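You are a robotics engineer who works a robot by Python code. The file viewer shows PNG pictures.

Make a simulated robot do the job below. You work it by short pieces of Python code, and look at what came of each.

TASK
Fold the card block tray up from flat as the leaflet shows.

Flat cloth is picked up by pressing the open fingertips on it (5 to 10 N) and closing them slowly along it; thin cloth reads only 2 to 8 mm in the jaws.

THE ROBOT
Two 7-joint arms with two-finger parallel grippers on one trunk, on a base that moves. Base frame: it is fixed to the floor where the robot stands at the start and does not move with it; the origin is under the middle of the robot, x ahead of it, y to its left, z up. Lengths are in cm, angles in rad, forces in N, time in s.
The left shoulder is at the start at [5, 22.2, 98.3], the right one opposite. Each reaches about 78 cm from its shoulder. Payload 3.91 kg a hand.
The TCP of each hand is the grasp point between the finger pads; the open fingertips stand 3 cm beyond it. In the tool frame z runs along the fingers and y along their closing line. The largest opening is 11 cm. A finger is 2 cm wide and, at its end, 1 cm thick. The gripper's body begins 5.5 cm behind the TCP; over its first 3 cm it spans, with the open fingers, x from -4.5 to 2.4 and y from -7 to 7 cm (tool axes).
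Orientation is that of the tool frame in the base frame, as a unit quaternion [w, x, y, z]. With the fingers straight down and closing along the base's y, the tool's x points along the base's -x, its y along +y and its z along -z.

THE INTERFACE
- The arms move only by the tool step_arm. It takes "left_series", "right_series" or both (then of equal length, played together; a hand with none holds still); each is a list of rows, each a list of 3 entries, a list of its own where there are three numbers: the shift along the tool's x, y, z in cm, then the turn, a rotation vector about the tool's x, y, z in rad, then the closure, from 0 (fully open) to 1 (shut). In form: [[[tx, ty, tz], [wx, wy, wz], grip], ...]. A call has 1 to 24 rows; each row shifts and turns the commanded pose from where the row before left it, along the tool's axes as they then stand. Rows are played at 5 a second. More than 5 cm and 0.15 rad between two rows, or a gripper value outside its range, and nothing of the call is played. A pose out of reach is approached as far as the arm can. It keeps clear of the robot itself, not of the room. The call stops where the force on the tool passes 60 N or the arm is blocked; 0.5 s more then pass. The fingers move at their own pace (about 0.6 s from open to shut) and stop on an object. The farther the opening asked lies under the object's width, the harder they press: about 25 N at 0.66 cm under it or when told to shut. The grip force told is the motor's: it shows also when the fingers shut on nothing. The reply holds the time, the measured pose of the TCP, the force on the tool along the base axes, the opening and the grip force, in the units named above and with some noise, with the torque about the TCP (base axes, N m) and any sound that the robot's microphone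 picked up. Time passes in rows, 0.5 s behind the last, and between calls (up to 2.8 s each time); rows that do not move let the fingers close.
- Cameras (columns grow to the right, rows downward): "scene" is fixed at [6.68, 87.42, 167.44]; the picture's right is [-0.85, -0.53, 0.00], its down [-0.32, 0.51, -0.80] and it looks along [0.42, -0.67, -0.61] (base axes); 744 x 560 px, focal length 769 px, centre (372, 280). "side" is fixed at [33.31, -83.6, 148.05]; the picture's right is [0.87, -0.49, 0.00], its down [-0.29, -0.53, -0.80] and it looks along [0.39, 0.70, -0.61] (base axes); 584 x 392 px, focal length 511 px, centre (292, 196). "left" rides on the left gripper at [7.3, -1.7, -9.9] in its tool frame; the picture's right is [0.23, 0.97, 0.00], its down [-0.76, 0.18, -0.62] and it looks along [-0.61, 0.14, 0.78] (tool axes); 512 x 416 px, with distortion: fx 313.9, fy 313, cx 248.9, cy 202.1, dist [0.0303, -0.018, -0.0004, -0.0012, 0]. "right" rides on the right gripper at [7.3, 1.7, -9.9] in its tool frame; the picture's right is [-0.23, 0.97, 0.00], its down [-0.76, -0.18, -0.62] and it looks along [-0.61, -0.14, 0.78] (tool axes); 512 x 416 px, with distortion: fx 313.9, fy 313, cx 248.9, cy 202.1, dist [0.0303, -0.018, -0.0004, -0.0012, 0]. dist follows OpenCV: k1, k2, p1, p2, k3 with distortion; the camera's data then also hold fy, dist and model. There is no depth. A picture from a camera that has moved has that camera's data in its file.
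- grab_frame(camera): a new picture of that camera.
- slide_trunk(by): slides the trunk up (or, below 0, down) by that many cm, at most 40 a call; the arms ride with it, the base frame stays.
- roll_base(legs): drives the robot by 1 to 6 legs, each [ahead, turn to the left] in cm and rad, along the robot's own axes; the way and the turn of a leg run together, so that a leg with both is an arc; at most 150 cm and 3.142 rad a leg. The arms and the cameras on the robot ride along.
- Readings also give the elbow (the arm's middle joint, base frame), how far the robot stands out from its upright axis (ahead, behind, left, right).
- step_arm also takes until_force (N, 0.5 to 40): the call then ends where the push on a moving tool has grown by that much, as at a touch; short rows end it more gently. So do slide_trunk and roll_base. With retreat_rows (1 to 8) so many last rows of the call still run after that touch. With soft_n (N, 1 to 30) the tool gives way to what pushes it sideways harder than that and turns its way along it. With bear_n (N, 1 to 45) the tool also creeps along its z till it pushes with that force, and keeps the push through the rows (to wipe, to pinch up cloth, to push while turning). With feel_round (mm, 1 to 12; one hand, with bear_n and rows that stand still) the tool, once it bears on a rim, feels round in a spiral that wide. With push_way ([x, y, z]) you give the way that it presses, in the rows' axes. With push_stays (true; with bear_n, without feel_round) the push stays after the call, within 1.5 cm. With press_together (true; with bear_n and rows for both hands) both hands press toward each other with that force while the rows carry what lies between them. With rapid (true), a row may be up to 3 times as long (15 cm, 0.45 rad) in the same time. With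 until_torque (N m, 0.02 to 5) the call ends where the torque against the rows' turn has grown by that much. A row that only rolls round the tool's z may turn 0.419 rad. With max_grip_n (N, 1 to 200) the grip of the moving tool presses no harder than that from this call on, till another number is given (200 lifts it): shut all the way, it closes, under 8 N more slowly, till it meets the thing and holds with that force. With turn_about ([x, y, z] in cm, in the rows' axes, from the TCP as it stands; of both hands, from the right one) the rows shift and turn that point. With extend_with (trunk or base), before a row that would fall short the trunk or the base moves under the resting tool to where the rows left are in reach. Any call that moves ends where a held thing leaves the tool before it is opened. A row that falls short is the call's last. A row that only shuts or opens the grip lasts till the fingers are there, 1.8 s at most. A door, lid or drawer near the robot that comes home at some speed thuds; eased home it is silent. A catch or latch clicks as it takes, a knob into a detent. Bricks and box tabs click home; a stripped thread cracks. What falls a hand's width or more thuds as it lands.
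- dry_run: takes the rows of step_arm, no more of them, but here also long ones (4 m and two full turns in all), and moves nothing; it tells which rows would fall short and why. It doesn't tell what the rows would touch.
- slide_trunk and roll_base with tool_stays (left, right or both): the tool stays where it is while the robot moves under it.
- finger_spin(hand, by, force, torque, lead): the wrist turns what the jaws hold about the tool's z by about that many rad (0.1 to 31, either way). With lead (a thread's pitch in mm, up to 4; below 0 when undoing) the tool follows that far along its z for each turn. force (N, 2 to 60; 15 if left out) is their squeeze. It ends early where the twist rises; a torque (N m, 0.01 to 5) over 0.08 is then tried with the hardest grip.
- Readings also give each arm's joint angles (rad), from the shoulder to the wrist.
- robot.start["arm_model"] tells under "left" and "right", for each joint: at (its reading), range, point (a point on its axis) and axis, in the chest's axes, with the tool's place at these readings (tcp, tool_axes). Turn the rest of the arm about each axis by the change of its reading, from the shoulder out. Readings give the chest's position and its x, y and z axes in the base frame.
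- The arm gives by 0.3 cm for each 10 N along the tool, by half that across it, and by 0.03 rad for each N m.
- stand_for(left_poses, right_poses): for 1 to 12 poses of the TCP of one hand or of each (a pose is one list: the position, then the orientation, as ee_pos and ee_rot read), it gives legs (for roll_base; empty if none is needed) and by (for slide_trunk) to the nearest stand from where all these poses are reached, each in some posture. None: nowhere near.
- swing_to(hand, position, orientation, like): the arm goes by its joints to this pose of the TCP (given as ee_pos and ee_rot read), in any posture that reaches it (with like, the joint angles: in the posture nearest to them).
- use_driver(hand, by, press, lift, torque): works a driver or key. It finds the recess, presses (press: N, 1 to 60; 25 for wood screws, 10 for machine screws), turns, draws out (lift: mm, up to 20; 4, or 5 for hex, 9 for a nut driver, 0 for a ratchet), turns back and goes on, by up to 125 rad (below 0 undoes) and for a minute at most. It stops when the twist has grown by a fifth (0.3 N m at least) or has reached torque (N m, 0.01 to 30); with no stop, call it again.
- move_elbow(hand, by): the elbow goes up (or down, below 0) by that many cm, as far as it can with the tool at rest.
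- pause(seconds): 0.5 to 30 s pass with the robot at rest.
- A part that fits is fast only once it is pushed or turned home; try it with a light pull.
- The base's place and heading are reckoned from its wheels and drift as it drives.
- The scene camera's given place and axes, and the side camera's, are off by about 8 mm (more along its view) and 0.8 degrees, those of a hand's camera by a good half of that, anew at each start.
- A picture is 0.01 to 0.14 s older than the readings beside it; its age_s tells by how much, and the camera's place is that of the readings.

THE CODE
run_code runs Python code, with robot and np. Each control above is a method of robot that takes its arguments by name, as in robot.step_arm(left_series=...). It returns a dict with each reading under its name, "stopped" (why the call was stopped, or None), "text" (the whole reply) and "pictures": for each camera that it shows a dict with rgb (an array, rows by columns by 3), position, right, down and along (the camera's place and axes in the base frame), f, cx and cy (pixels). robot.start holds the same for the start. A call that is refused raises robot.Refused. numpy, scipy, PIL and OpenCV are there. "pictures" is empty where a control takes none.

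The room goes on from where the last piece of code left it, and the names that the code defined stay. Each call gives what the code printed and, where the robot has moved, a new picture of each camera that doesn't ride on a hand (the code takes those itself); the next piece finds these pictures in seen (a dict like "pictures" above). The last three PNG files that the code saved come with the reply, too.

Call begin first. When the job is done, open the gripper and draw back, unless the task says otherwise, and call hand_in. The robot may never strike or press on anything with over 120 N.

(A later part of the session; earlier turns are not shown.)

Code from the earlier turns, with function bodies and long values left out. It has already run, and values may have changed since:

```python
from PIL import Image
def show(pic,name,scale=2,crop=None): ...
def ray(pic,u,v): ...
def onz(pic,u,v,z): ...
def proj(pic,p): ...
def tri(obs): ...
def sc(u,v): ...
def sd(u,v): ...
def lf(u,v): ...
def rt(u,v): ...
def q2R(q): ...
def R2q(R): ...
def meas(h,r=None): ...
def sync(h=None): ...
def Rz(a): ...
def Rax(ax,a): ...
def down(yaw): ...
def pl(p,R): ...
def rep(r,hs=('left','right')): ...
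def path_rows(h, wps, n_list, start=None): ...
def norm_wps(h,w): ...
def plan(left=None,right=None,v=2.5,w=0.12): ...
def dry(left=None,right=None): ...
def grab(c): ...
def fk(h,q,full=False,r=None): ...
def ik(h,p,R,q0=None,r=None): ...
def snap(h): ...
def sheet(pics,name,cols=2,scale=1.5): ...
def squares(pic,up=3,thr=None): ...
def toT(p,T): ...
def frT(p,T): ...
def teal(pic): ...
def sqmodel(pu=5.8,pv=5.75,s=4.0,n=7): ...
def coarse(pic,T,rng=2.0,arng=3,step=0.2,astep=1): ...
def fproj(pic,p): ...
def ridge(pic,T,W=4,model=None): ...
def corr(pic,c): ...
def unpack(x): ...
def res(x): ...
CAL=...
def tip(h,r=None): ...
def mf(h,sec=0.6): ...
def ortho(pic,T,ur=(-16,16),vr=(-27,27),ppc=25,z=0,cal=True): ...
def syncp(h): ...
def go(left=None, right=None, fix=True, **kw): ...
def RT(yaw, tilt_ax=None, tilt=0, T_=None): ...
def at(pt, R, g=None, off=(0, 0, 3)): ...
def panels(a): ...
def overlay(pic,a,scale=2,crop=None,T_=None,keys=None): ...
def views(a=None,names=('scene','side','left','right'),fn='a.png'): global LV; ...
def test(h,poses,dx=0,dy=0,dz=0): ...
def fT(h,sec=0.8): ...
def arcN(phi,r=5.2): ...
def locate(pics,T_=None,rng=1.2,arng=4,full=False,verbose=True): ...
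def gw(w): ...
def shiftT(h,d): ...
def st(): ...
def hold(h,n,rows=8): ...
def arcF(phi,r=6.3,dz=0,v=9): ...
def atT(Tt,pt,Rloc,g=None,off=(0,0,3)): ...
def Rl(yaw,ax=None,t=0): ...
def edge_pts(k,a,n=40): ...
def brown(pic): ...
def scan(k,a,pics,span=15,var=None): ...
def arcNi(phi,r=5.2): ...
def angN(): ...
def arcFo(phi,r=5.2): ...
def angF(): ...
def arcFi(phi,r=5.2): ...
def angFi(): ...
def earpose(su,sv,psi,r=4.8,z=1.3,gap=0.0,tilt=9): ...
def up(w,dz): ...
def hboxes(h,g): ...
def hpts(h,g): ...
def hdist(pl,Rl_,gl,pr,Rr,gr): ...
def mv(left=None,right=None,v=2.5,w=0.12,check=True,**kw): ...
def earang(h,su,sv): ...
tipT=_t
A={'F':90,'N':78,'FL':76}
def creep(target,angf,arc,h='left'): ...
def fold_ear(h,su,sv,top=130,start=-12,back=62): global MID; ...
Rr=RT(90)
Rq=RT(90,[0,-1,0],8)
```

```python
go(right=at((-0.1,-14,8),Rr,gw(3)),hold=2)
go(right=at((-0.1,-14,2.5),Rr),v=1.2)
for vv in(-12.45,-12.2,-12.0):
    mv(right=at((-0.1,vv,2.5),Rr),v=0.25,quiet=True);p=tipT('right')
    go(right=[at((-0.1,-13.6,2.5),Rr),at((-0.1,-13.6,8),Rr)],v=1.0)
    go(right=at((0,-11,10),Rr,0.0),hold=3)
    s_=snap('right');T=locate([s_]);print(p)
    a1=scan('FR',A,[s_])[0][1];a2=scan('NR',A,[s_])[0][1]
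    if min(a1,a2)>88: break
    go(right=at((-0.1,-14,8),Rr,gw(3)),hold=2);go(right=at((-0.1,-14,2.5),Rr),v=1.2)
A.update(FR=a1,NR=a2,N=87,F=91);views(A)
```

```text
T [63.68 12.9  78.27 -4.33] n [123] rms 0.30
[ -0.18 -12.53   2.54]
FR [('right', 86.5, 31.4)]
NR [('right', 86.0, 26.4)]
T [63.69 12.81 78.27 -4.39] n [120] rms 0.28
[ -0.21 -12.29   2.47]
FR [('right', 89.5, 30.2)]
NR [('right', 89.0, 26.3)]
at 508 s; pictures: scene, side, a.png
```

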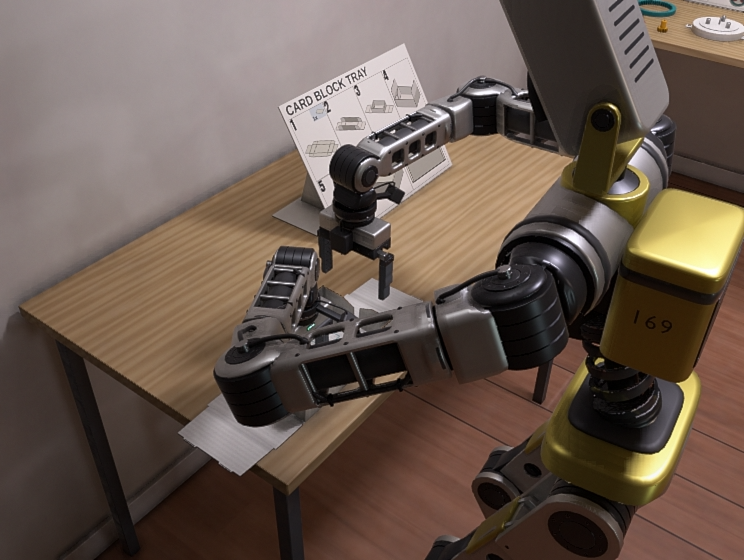

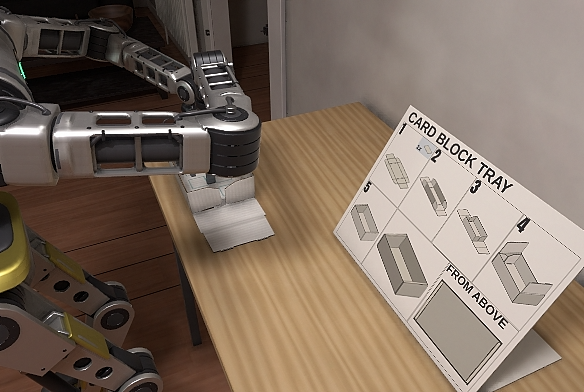

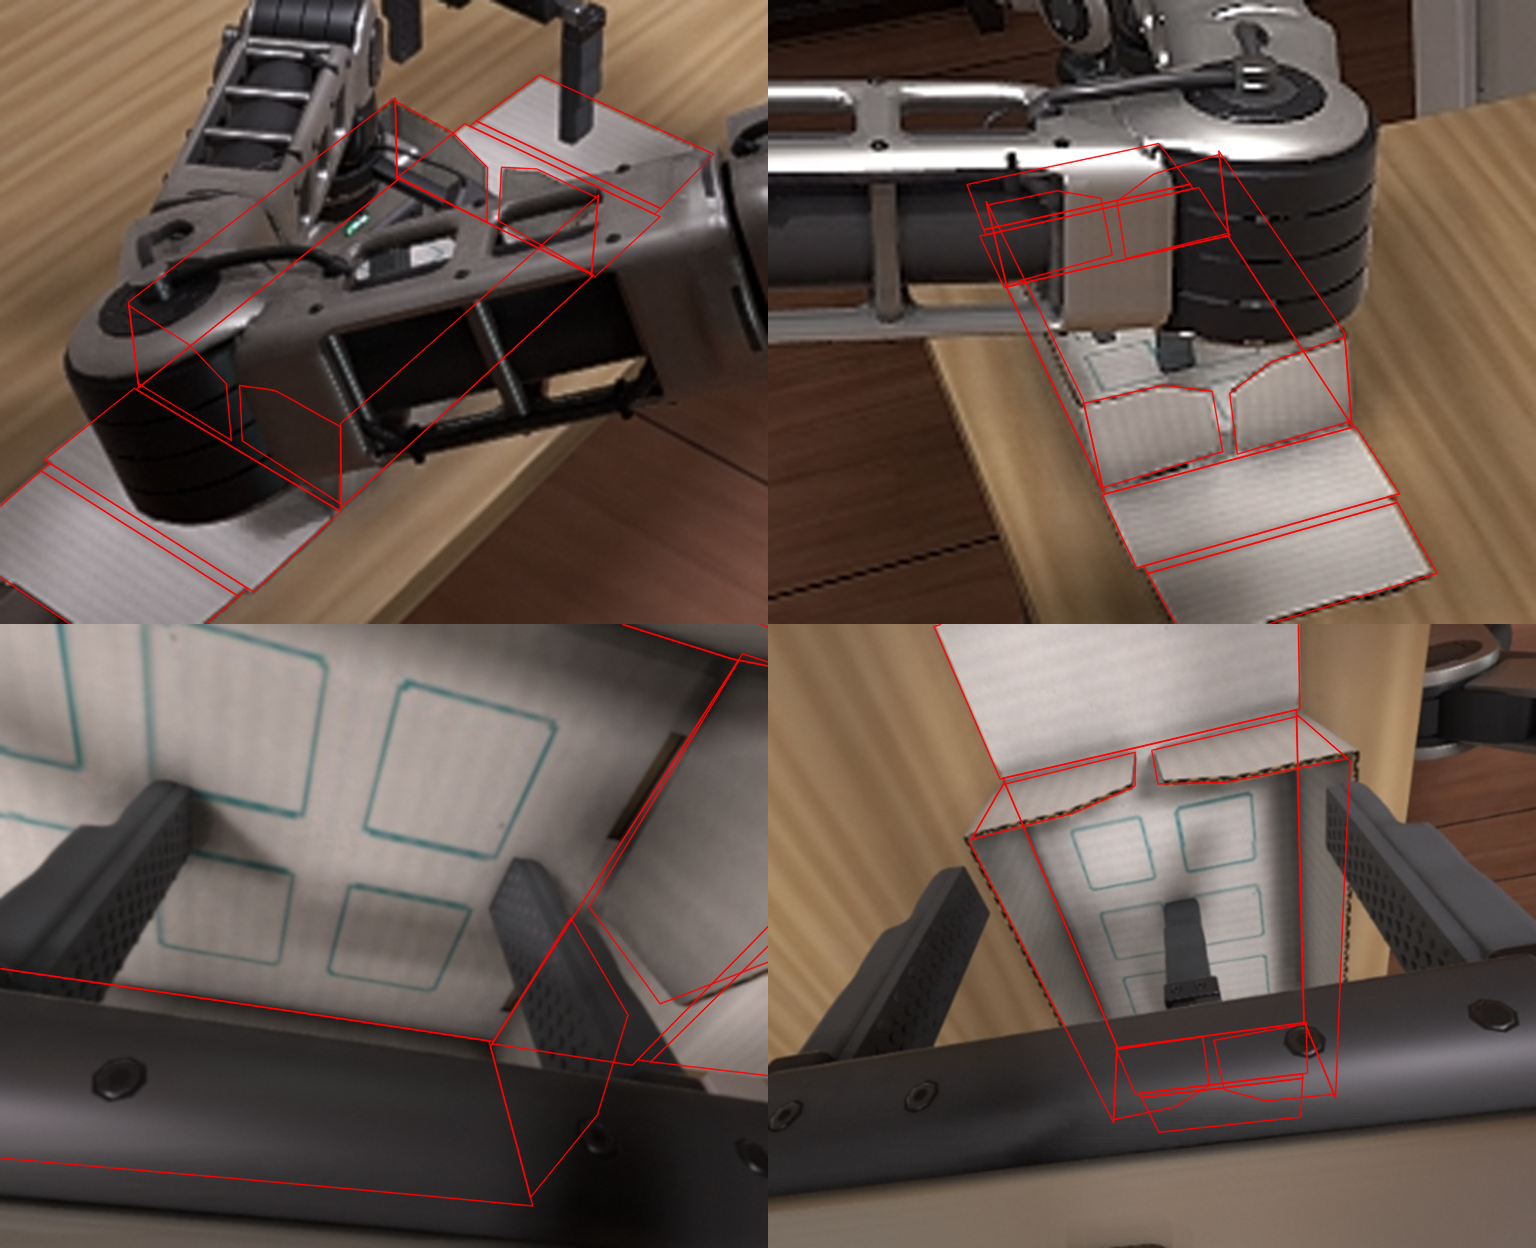

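```python
sync('left')
go(left=shiftT('left',[0,0,10]),v=1.5)
go(left=at((0,16,10),RT(-90),gw(6)))
go(right=at((0,-4,9),RT(90),gw(8)))
T=locate([snap('right'),snap('left')])
go(right=at((0,-4,0.3),RT(90)));hold('right',15)
Re=RT(-90,[-1,0,0],35);print(Rz(T[3]).T@Re)
offe=(-1,0,3)
pe=corr(snap('left'),CAL['left'])
print([toT(np.array(p),T) for p in [(58,35.28-0.0802*(58-52.38),78),(72,35.28-0.0802*(72-52.38),78)]])
go(left=[at((0,25.8,3),Re,off=offe)])
go(left=at((0,25.8,-1.6),Re,off=offe),v=1)
r=mv(left=at((0,24.1,-1.6),Re,off=offe),v=0.4,quiet=True)
st();views(A)
```

```text
T [63.77 12.88 78.27 -4.31] n [168, 106] rms 0.52
t 519.8 stop=None
  r p[63.5   8.95 81.18] F[-2.5 -3.6 15.6] M[-0.08  0.18  0.03] w8.00 gf0.3
  >> left_mean force: [-0.15, -0.01, 0.01]
  >> right_mean force: [-1.87, -3.24, 13.38]
  >> right_still pressing with: 15
  >> right joints allow a turn about the tool's z of: [3.84, -2.793]
[[-0.    1.   -0.  ]
 [ 0.82  0.   -0.57]
 [-0.57 -0.   -0.82]]
[array([-7.4 , 21.46, -0.27]), array([ 6.64, 21.39, -0.27])]
  left tip [-0.01 24.98 -2.1 ] F [0.26 0.27 0.07] M [ 0.   -0.01  0.03] dev [-0.01  0.05  0.08] [ 0.23 -0.02 -0.1 ] w 6.03
  right tip [ 0.03 -3.93 -0.1 ] F [-1.76 -3.24 14.69] M [-0.06  0.13 -0.03] dev [ 0.01  0.01 -0.01] [0. 0. 0.] w 8.0
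at 527 s; pictures: scene, side, a.png
```

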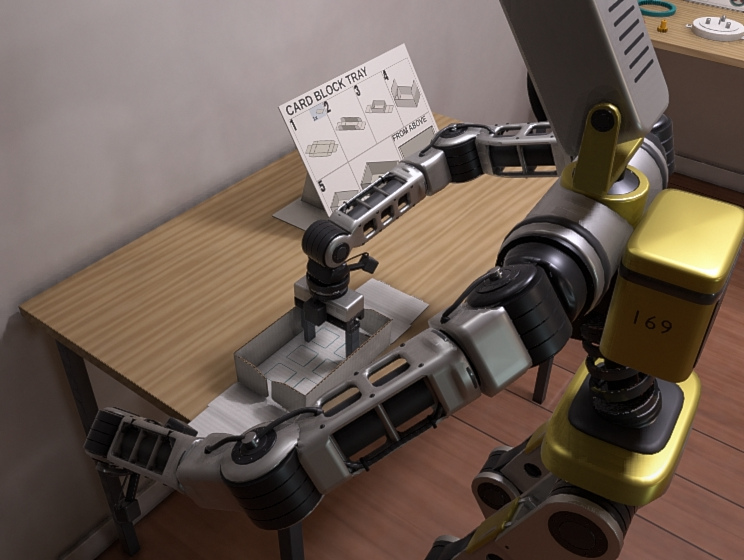

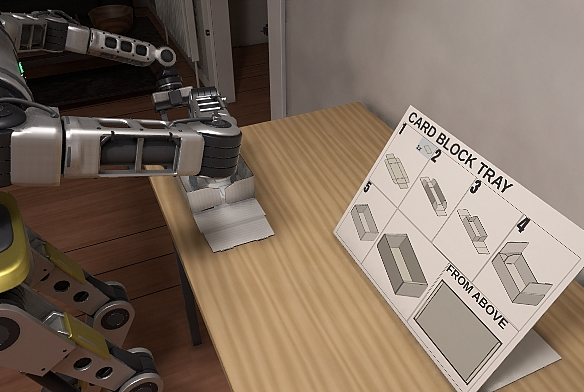

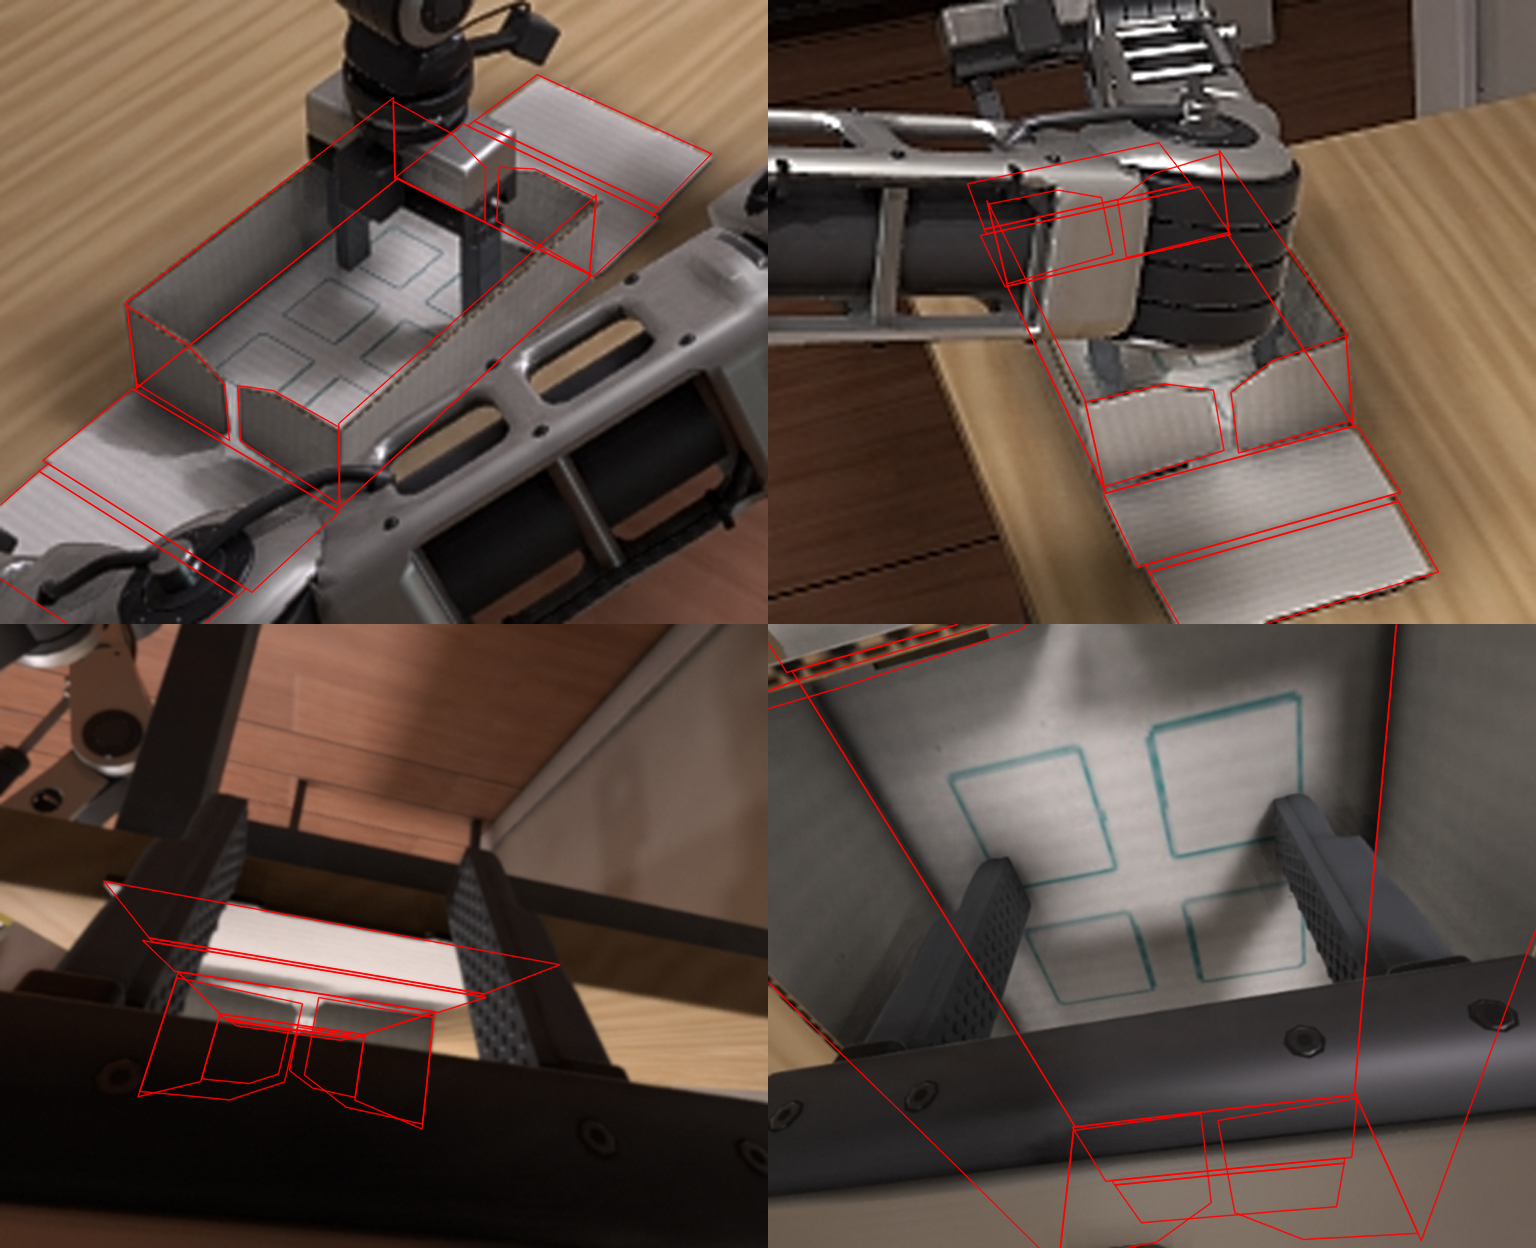

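```python
syncp('left')
mv(left=(None,None,gw(1.8)),hold=3,quiet=True)
def arcE(phi,r,sv=1): return (0,sv*(11.2+r*np.cos(np.radians(phi))),r*np.sin(np.radians(phi))-0.1)
for ws in [[(0,23.8,-0.8),arcE(0,12.4),arcE(8,12.2)],[arcE(16,12.1),arcE(24,12),arcE(32,11.9)],[arcE(41,11.7),arcE(50,11.4),arcE(60,10.8)]]:
    r=mv(left=[at(p,Re,off=offe) for p in ws],v=0.6,quiet=True)
    f=fT('left');print(tipT('left',offe),f)
    if r['stopped'] or np.linalg.norm(f)>8: break
views(dict(A,L=56,Ls=5,Li=5))
```

```text
[-0.02 23.49  1.48] [ 0.55  2.32 -0.07]
[-0.01 21.3   6.15] [-0.31  0.64 -0.67]
[ 0.02 16.79  9.36] [0.19 1.19 0.02]
at 538 s; pictures: scene, side, a.png
```

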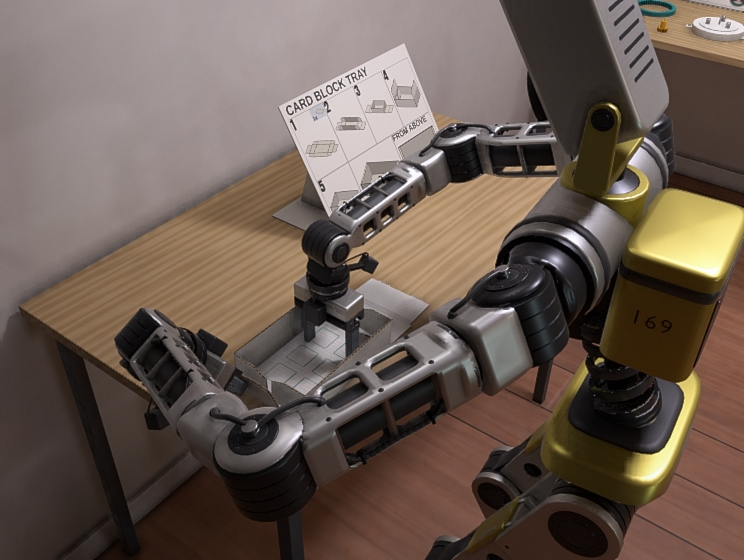

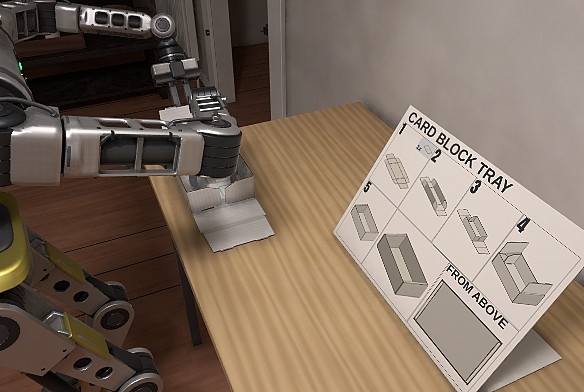

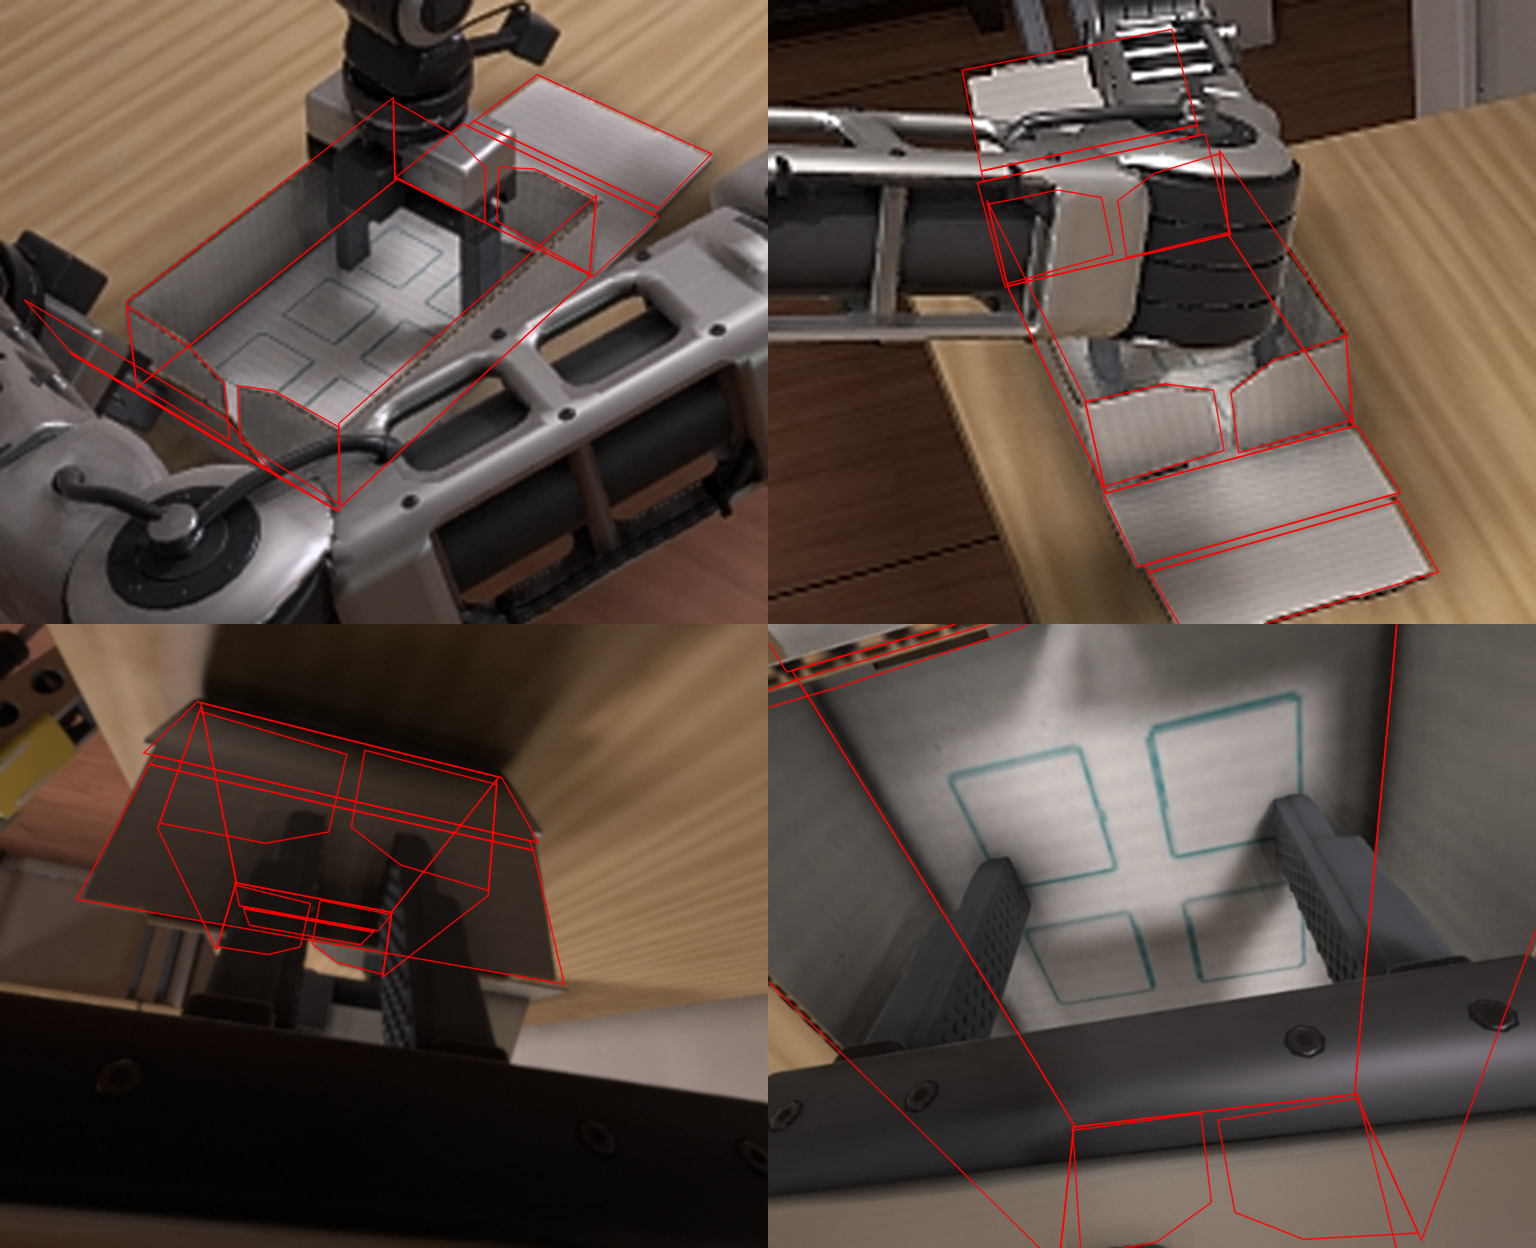

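```python
for ws in [[arcE(66,9.6),arcE(71,8.2),arcE(75,6.8),arcE(79,5.7)],[(0,11.9,5.3)],[(0,11.6,5.3)],[(0,11.4,5.3)],[(0,11.25,5.3)]]:
    r=mv(left=[at(p,Re,off=offe) for p in ws],v=0.5,quiet=True)
    f=fT('left');print(tipT('left',offe),f)
    if r['stopped'] or f[1]>5: break
views(dict(A,L=90,Ls=3,Li=3),fn='b.png')
robot.pause(seconds=2)
mv(left=[at(p,Re,off=offe) for p in [arcE(75,5.8),arcE(62,6.5),arcE(52,8),arcE(46,10),arcE(42,14)]],v=0.7,quiet=True)
views(dict(A,L=55))
```

```text
!! dev left [-0.15  0.08  0.45] 0.008
[-0.16 12.37  5.96] [-5.29  3.79 13.24]
  !! dev left [-0.04  0.15  0.68] 0.013
[-0.05 12.01  6.  ] [-5.54  2.92 15.93]
  !! dev left [-0.16  0.01  0.86] 0.013
[-0.13 11.72  5.44] [-5.15  2.04 14.7 ]
[-0.04 11.55  5.2 ] [-0.09  1.4   0.36]
[ 0.1  11.51  5.25] [-0.17  2.85  0.27]
at 554 s; pictures: scene, side, b.png, a.png
```

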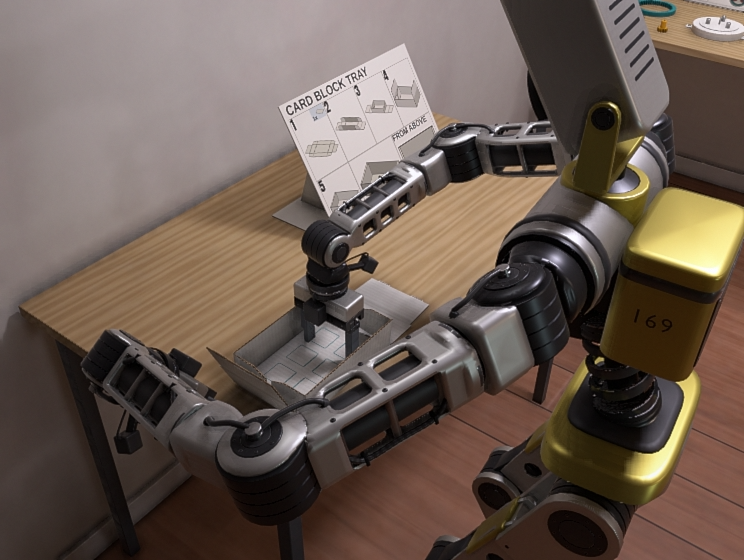

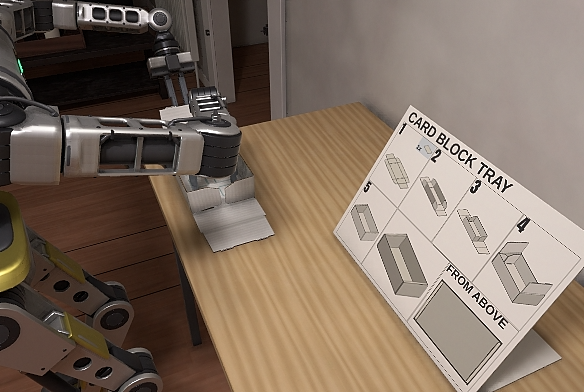

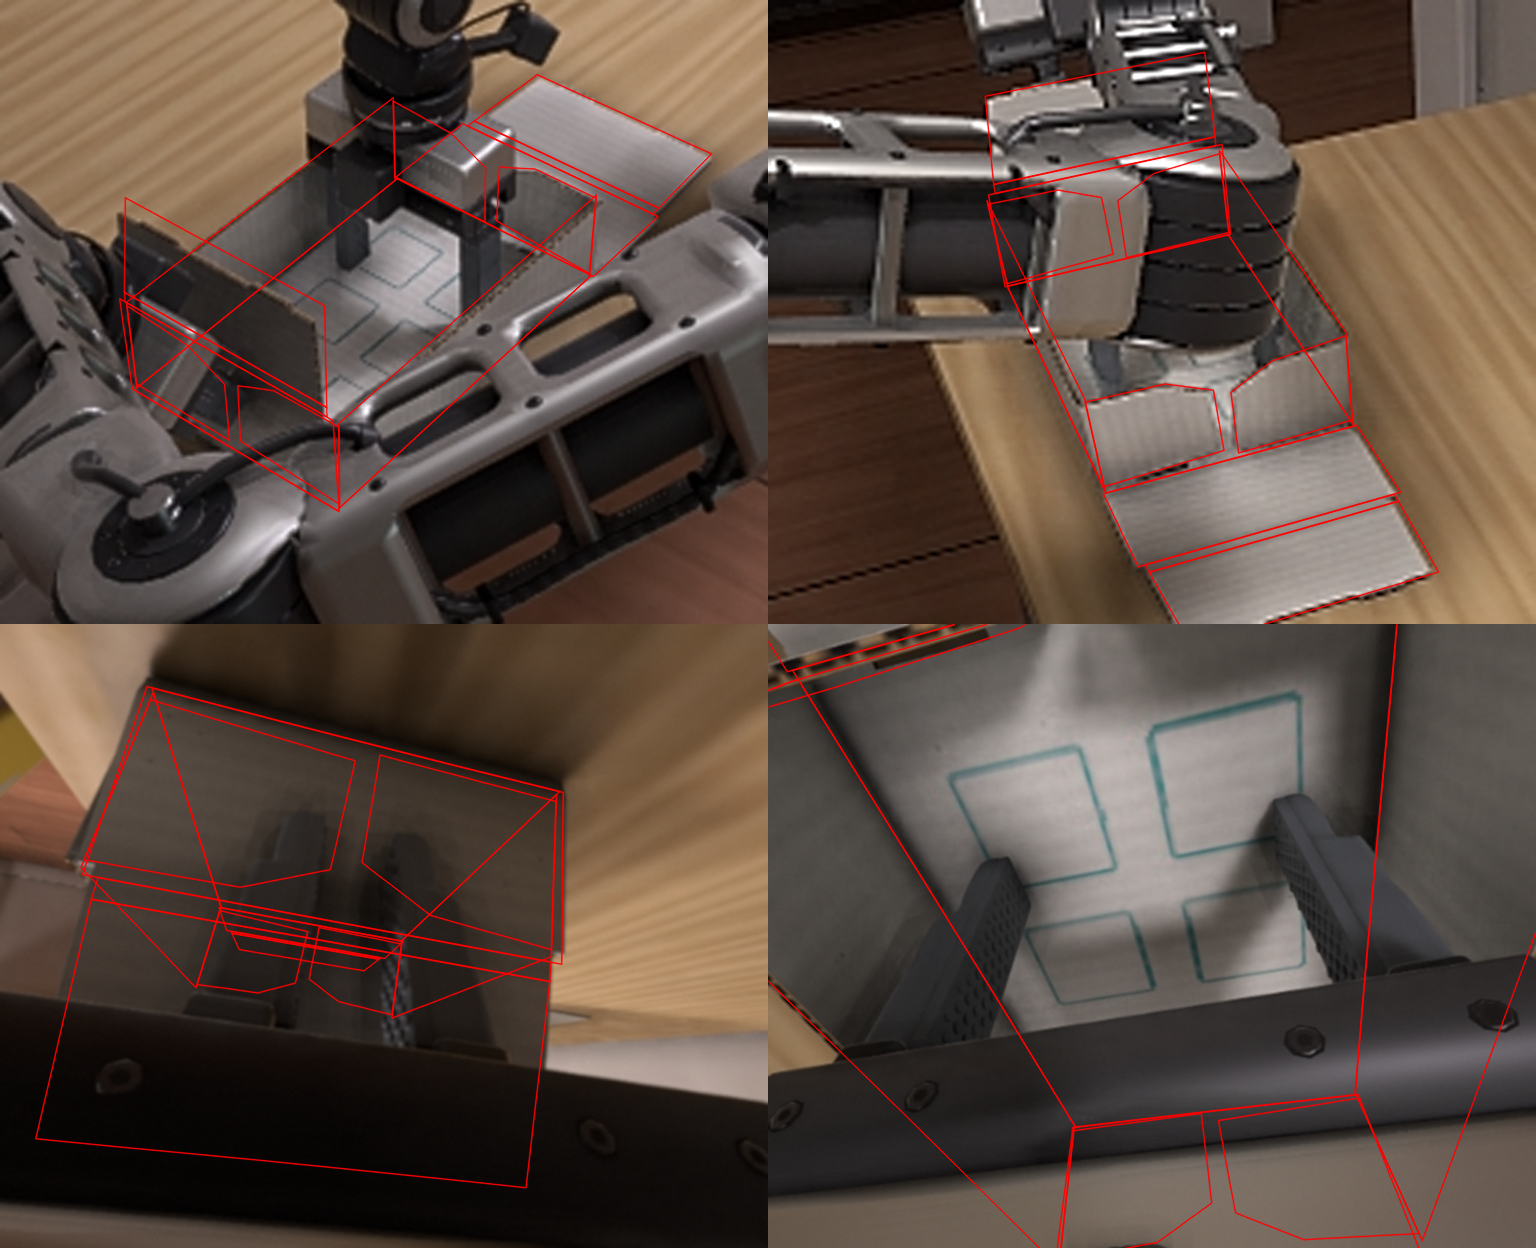

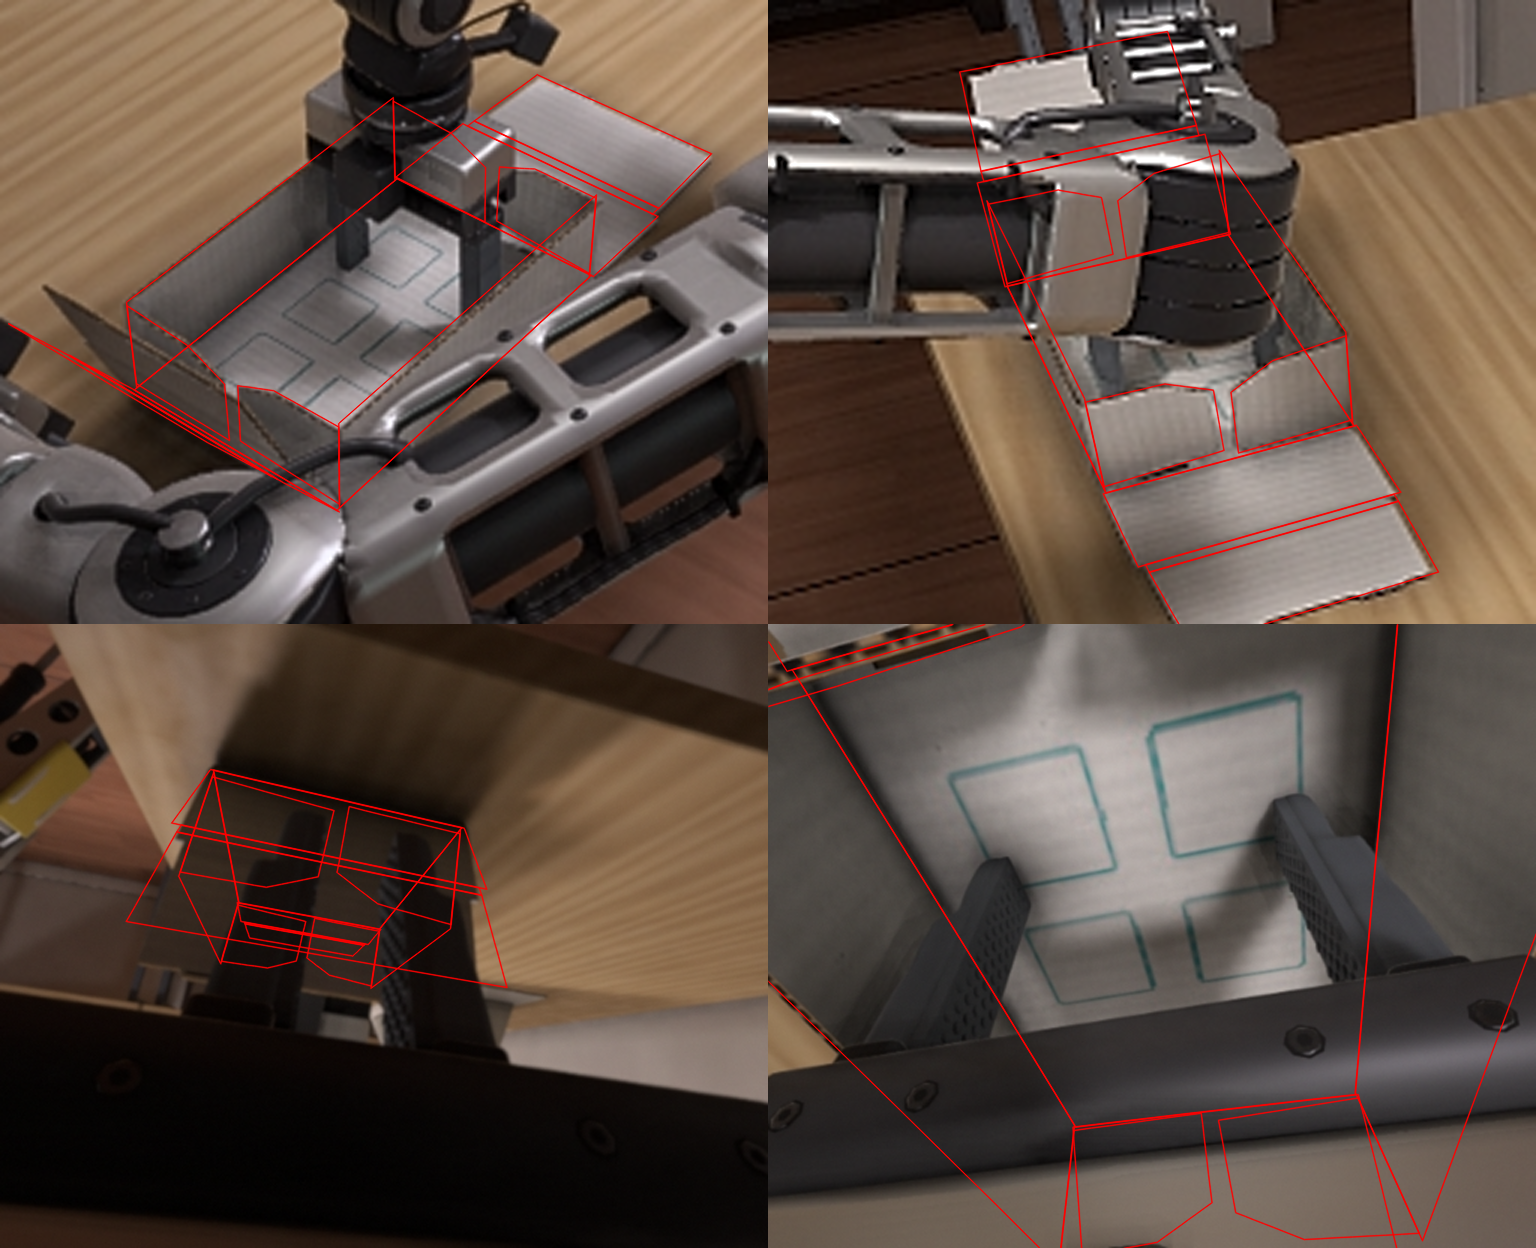

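```python
sync('right')
go(right=shiftT('right',[0,0,11]),v=1.5)
go(right=((52,-24,99),down(60)))
go(left=[at((0,24,14),RT(-90,[-1,0,0],20),off=offe),at((0,20,16),RT(-90),gw(3.5)),at((-7.4,0,15),RT(-90,[0,-1,0],2)),at((-7.6,0,8.5),RT(-90,[0,-1,0],2))])
T=locate([snap('left')])
go(left=at((-7.37,0,1.5),RT(-90,[0,-1,0],2)),v=1.5)
A.update(L=65,Ls=4,Li=4);views(A)
```

```text
T [63.79 13.02 78.27 -4.35] n [129] rms 0.41
at 567 s; pictures: scene, side, a.png
```

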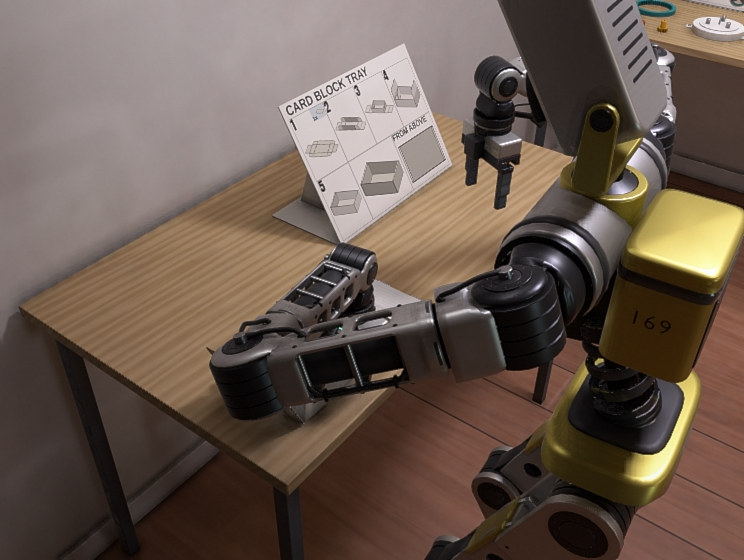

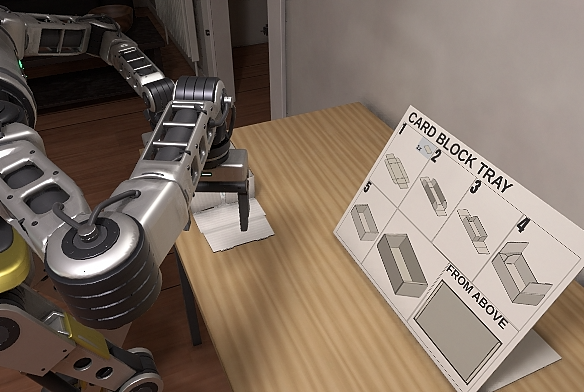

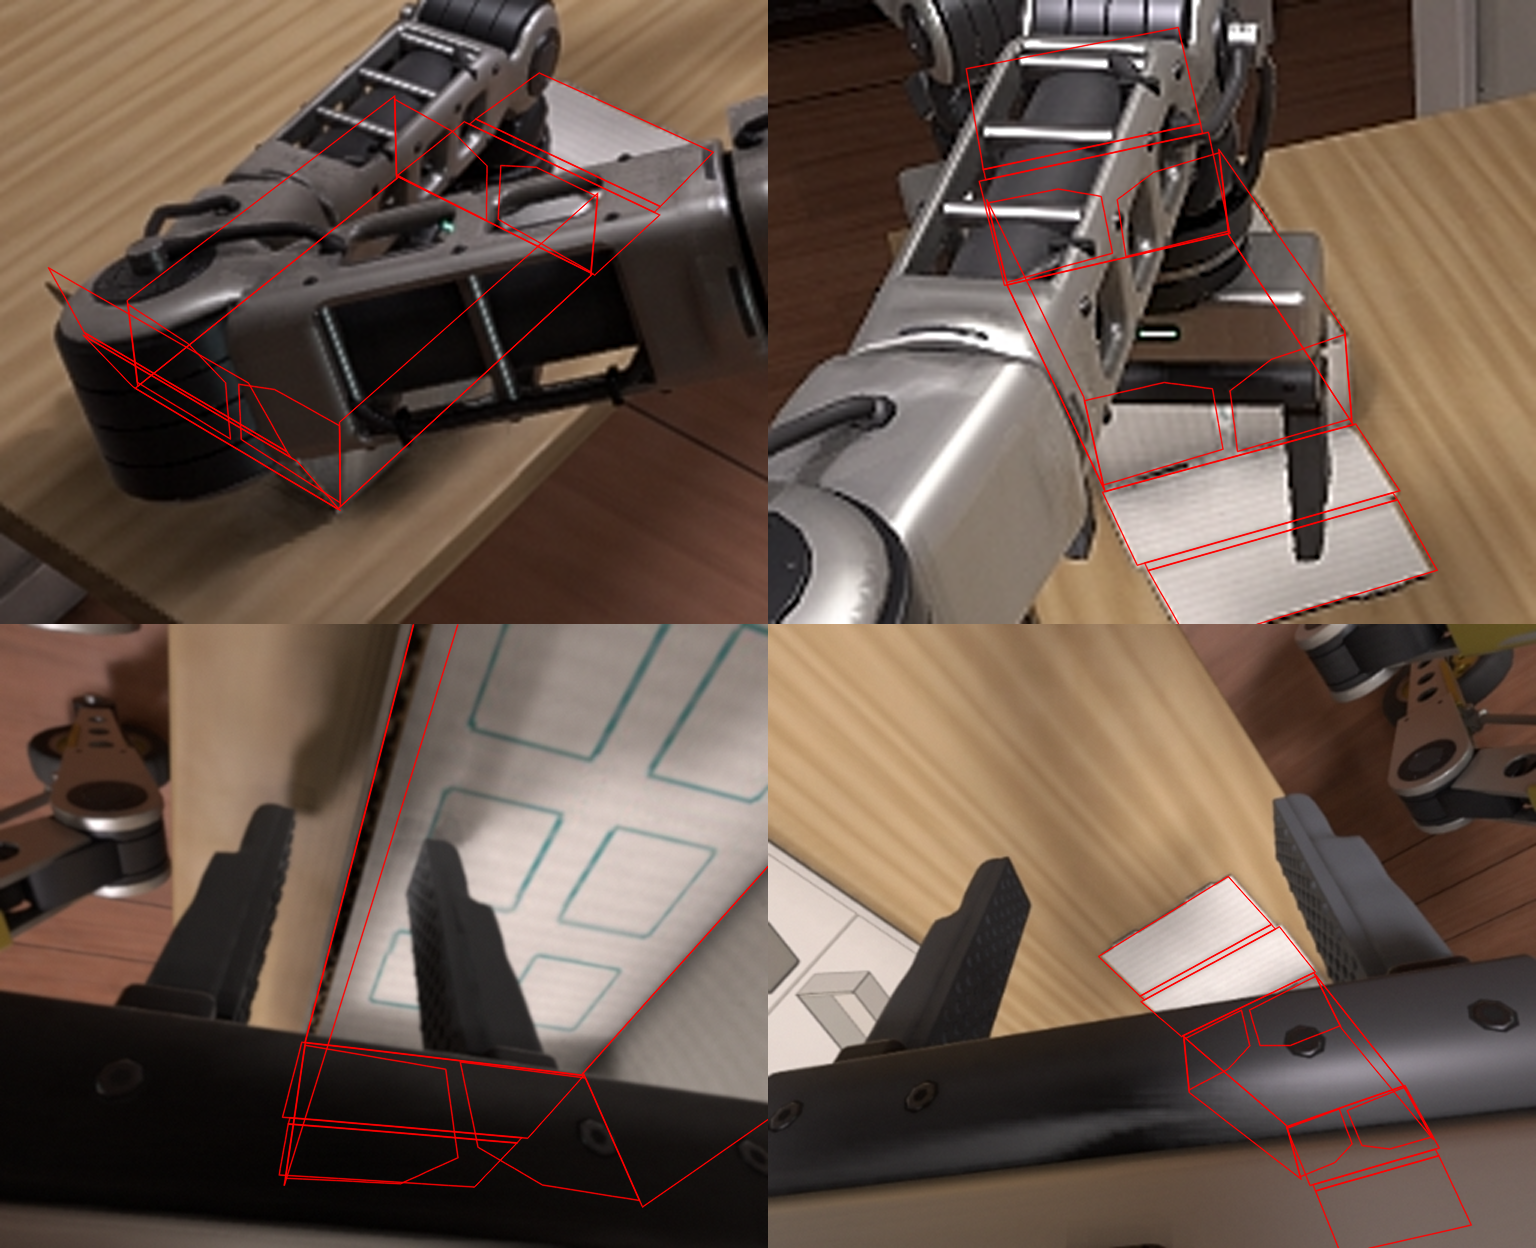

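```python
r=mv(left=(None,None,1.0),hold=4,quiet=True)
pg=np.array([-7.37,0,1.5]);Rlev=Rl(-90,[0,-1,0],11)
Ta=np.array([67,10,78.27+4,T[3]])
wps=[atT(T+[0,0,4,0],pg,Rlev),atT(Ta,pg,Rlev)]
for a in np.linspace(T[3],175.6,10)[1:]: wps.append(atT(np.r_[Ta[:3],a],pg,Rlev))
Tn=np.array([63.3,12.8,78.27,175.6])
wps.append(atT(Tn+[0,0,4,0],pg,Rlev))
dry(left=wps+[atT(Tn,pg,Rl(-90,[0,-1,0],1))])
go(left=wps[:1],v=1,w=0.05)
views(None,names=('scene','side'),fn='b.png')
go(left=wps[1:],v=1.5,w=0.09)
go(left=atT(Tn+[0,0,0.8,0],pg,Rl(-90,[0,-1,0],6)),v=1.0,w=0.04)
r=mv(left=atT(Tn+[0,0,0.05,0],pg,Rl(-90,[0,-1,0],0.5)),v=0.3,w=0.03,until_force=3)
mv(left=(None,None,gw(3.5)),hold=3,quiet=True)
T=Tn+[0,0,0,-180]
go(left=shiftT('left',[0,0,14]))
go(left=at((0,12,12),RT(-90),gw(6)))
A={'F':88,'N':90,'FL':90,'NL':90,'FR':90,'NR':90,'R':62,'Rs':4,'Ri':4}
T=locate([snap('left')]);views(A)
for k in('F','N','FL','NL'): scan(k,A,[LV['left']])
```

```text
every row is in reach
t 584.4 stop=stopped in row 4 (left hand): the force on the tool changed by as much as was asked; the commanded pose now lies on the row's line, as far along as the tool got
  l p[70.71 12.11 82.94] F[ 1.  -0.2  1.1] M[-0.15  0.04 -0.01] w0.23 gf15.5
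  >> left joints allow a turn about the tool's z of: [5.411, -1.222]
  >> stopped in row 4 (left hand): the force on the tool changed by as much as was asked; the commanded pose now lies on the row's line, as far along as the tool got
Traceback (most recent call last):
  File "code56", line 18, in <module>
    go(left=at((0,12,12),RT(-90),gw(6)))
    ~~^^^^^^^^^^^^^^^^^^^^^^^^^^^^^^^^^^
  File "code14", line 9, in go
    with contextlib.redirect_stdout(b): r=mv(left=left,right=right,**kw)
                                          ~~^^^^^^^^^^^^^^^^^^^^^^^^^^^^
  File "code42", line 26, in mv
    if 'every row is in reach' not in t: raise RuntimeError(t)
                                         ^^^^^^^^^^^^^^^^^^^^^
RuntimeError: left hand would fall short: row 2, 3, 4, 5, 6 (row 2: joint 3, 7 at its end (1 is at the shoulder); short by 1.3 cm and 0.244 rad; another posture of the arm reaches the last pose; with extend_with the robot looks for a place from which the rows are in reach)
at 588 s; pictures: scene, side, b.png
```

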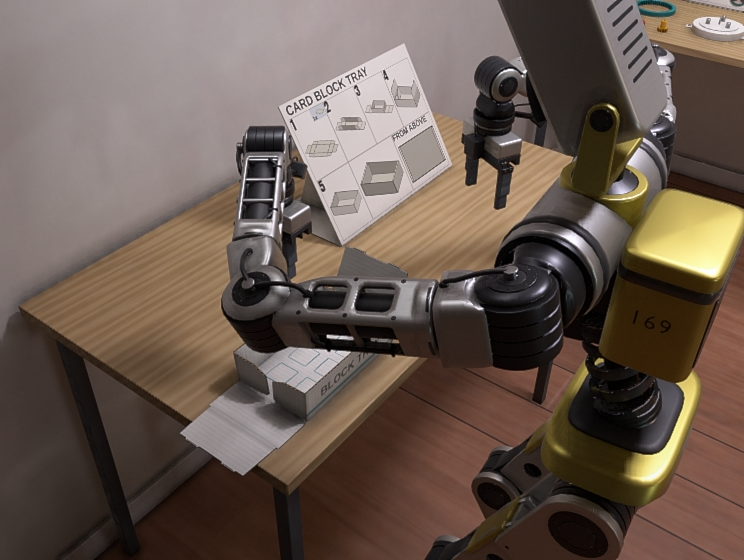

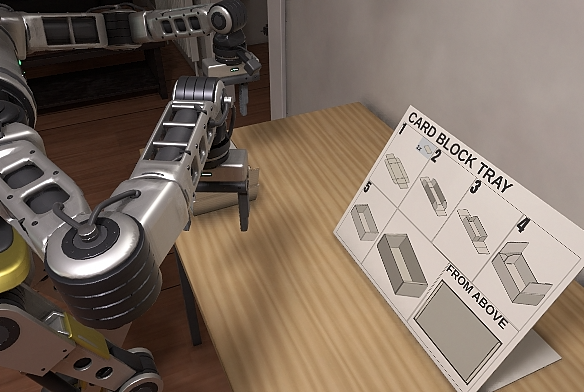

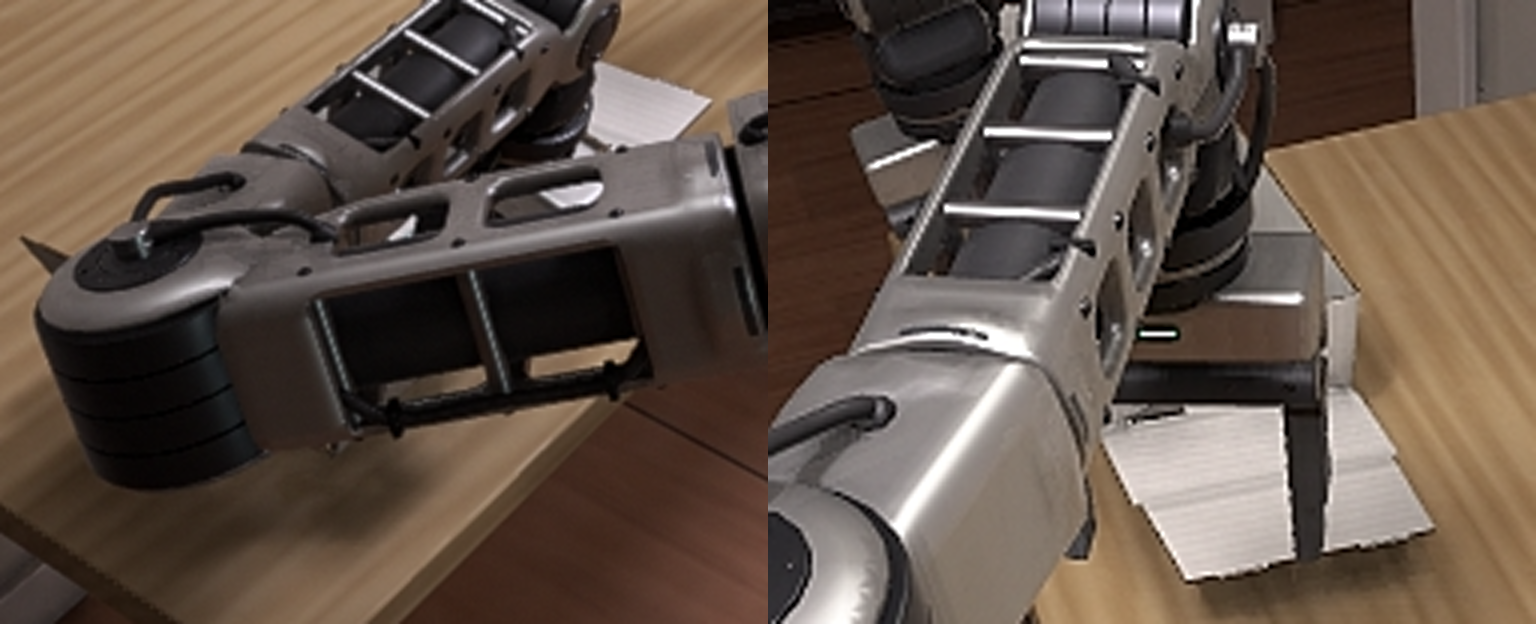

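```python
go(left=[at((4,6,15),RT(0)),at((0,14,12),RT(-90),gw(6))])
A={'F':88,'N':90,'FL':90,'NL':90,'FR':90,'NR':90,'R':62,'Rs':4,'Ri':4}
go(right=[at((-3,-14,17),RT(90),gw(8)),at((0,-4,15),RT(90)),at((0,-4,9),RT(90))])
T=locate([snap('left'),snap('right')]);views(A)
for k in('F','N','FL','NL'): scan(k,A,[LV['left'],LV['right']])
```

```text
T [63.63 12.57 78.27 -3.92] n [156, 168] rms 0.39
F [('left', 86.0, 4.3), ('right', 87.5, 14.7)]
N [('left', 90.0, 1.6), ('right', 90.5, 11.8)]
FL [('left', 90.0, 6.5), ('right', 90.0, 0.1)]
NL [('left', 89.5, 6.2), ('right', 104.5, 0.1)]
at 600 s; pictures: scene, side, a.png
```

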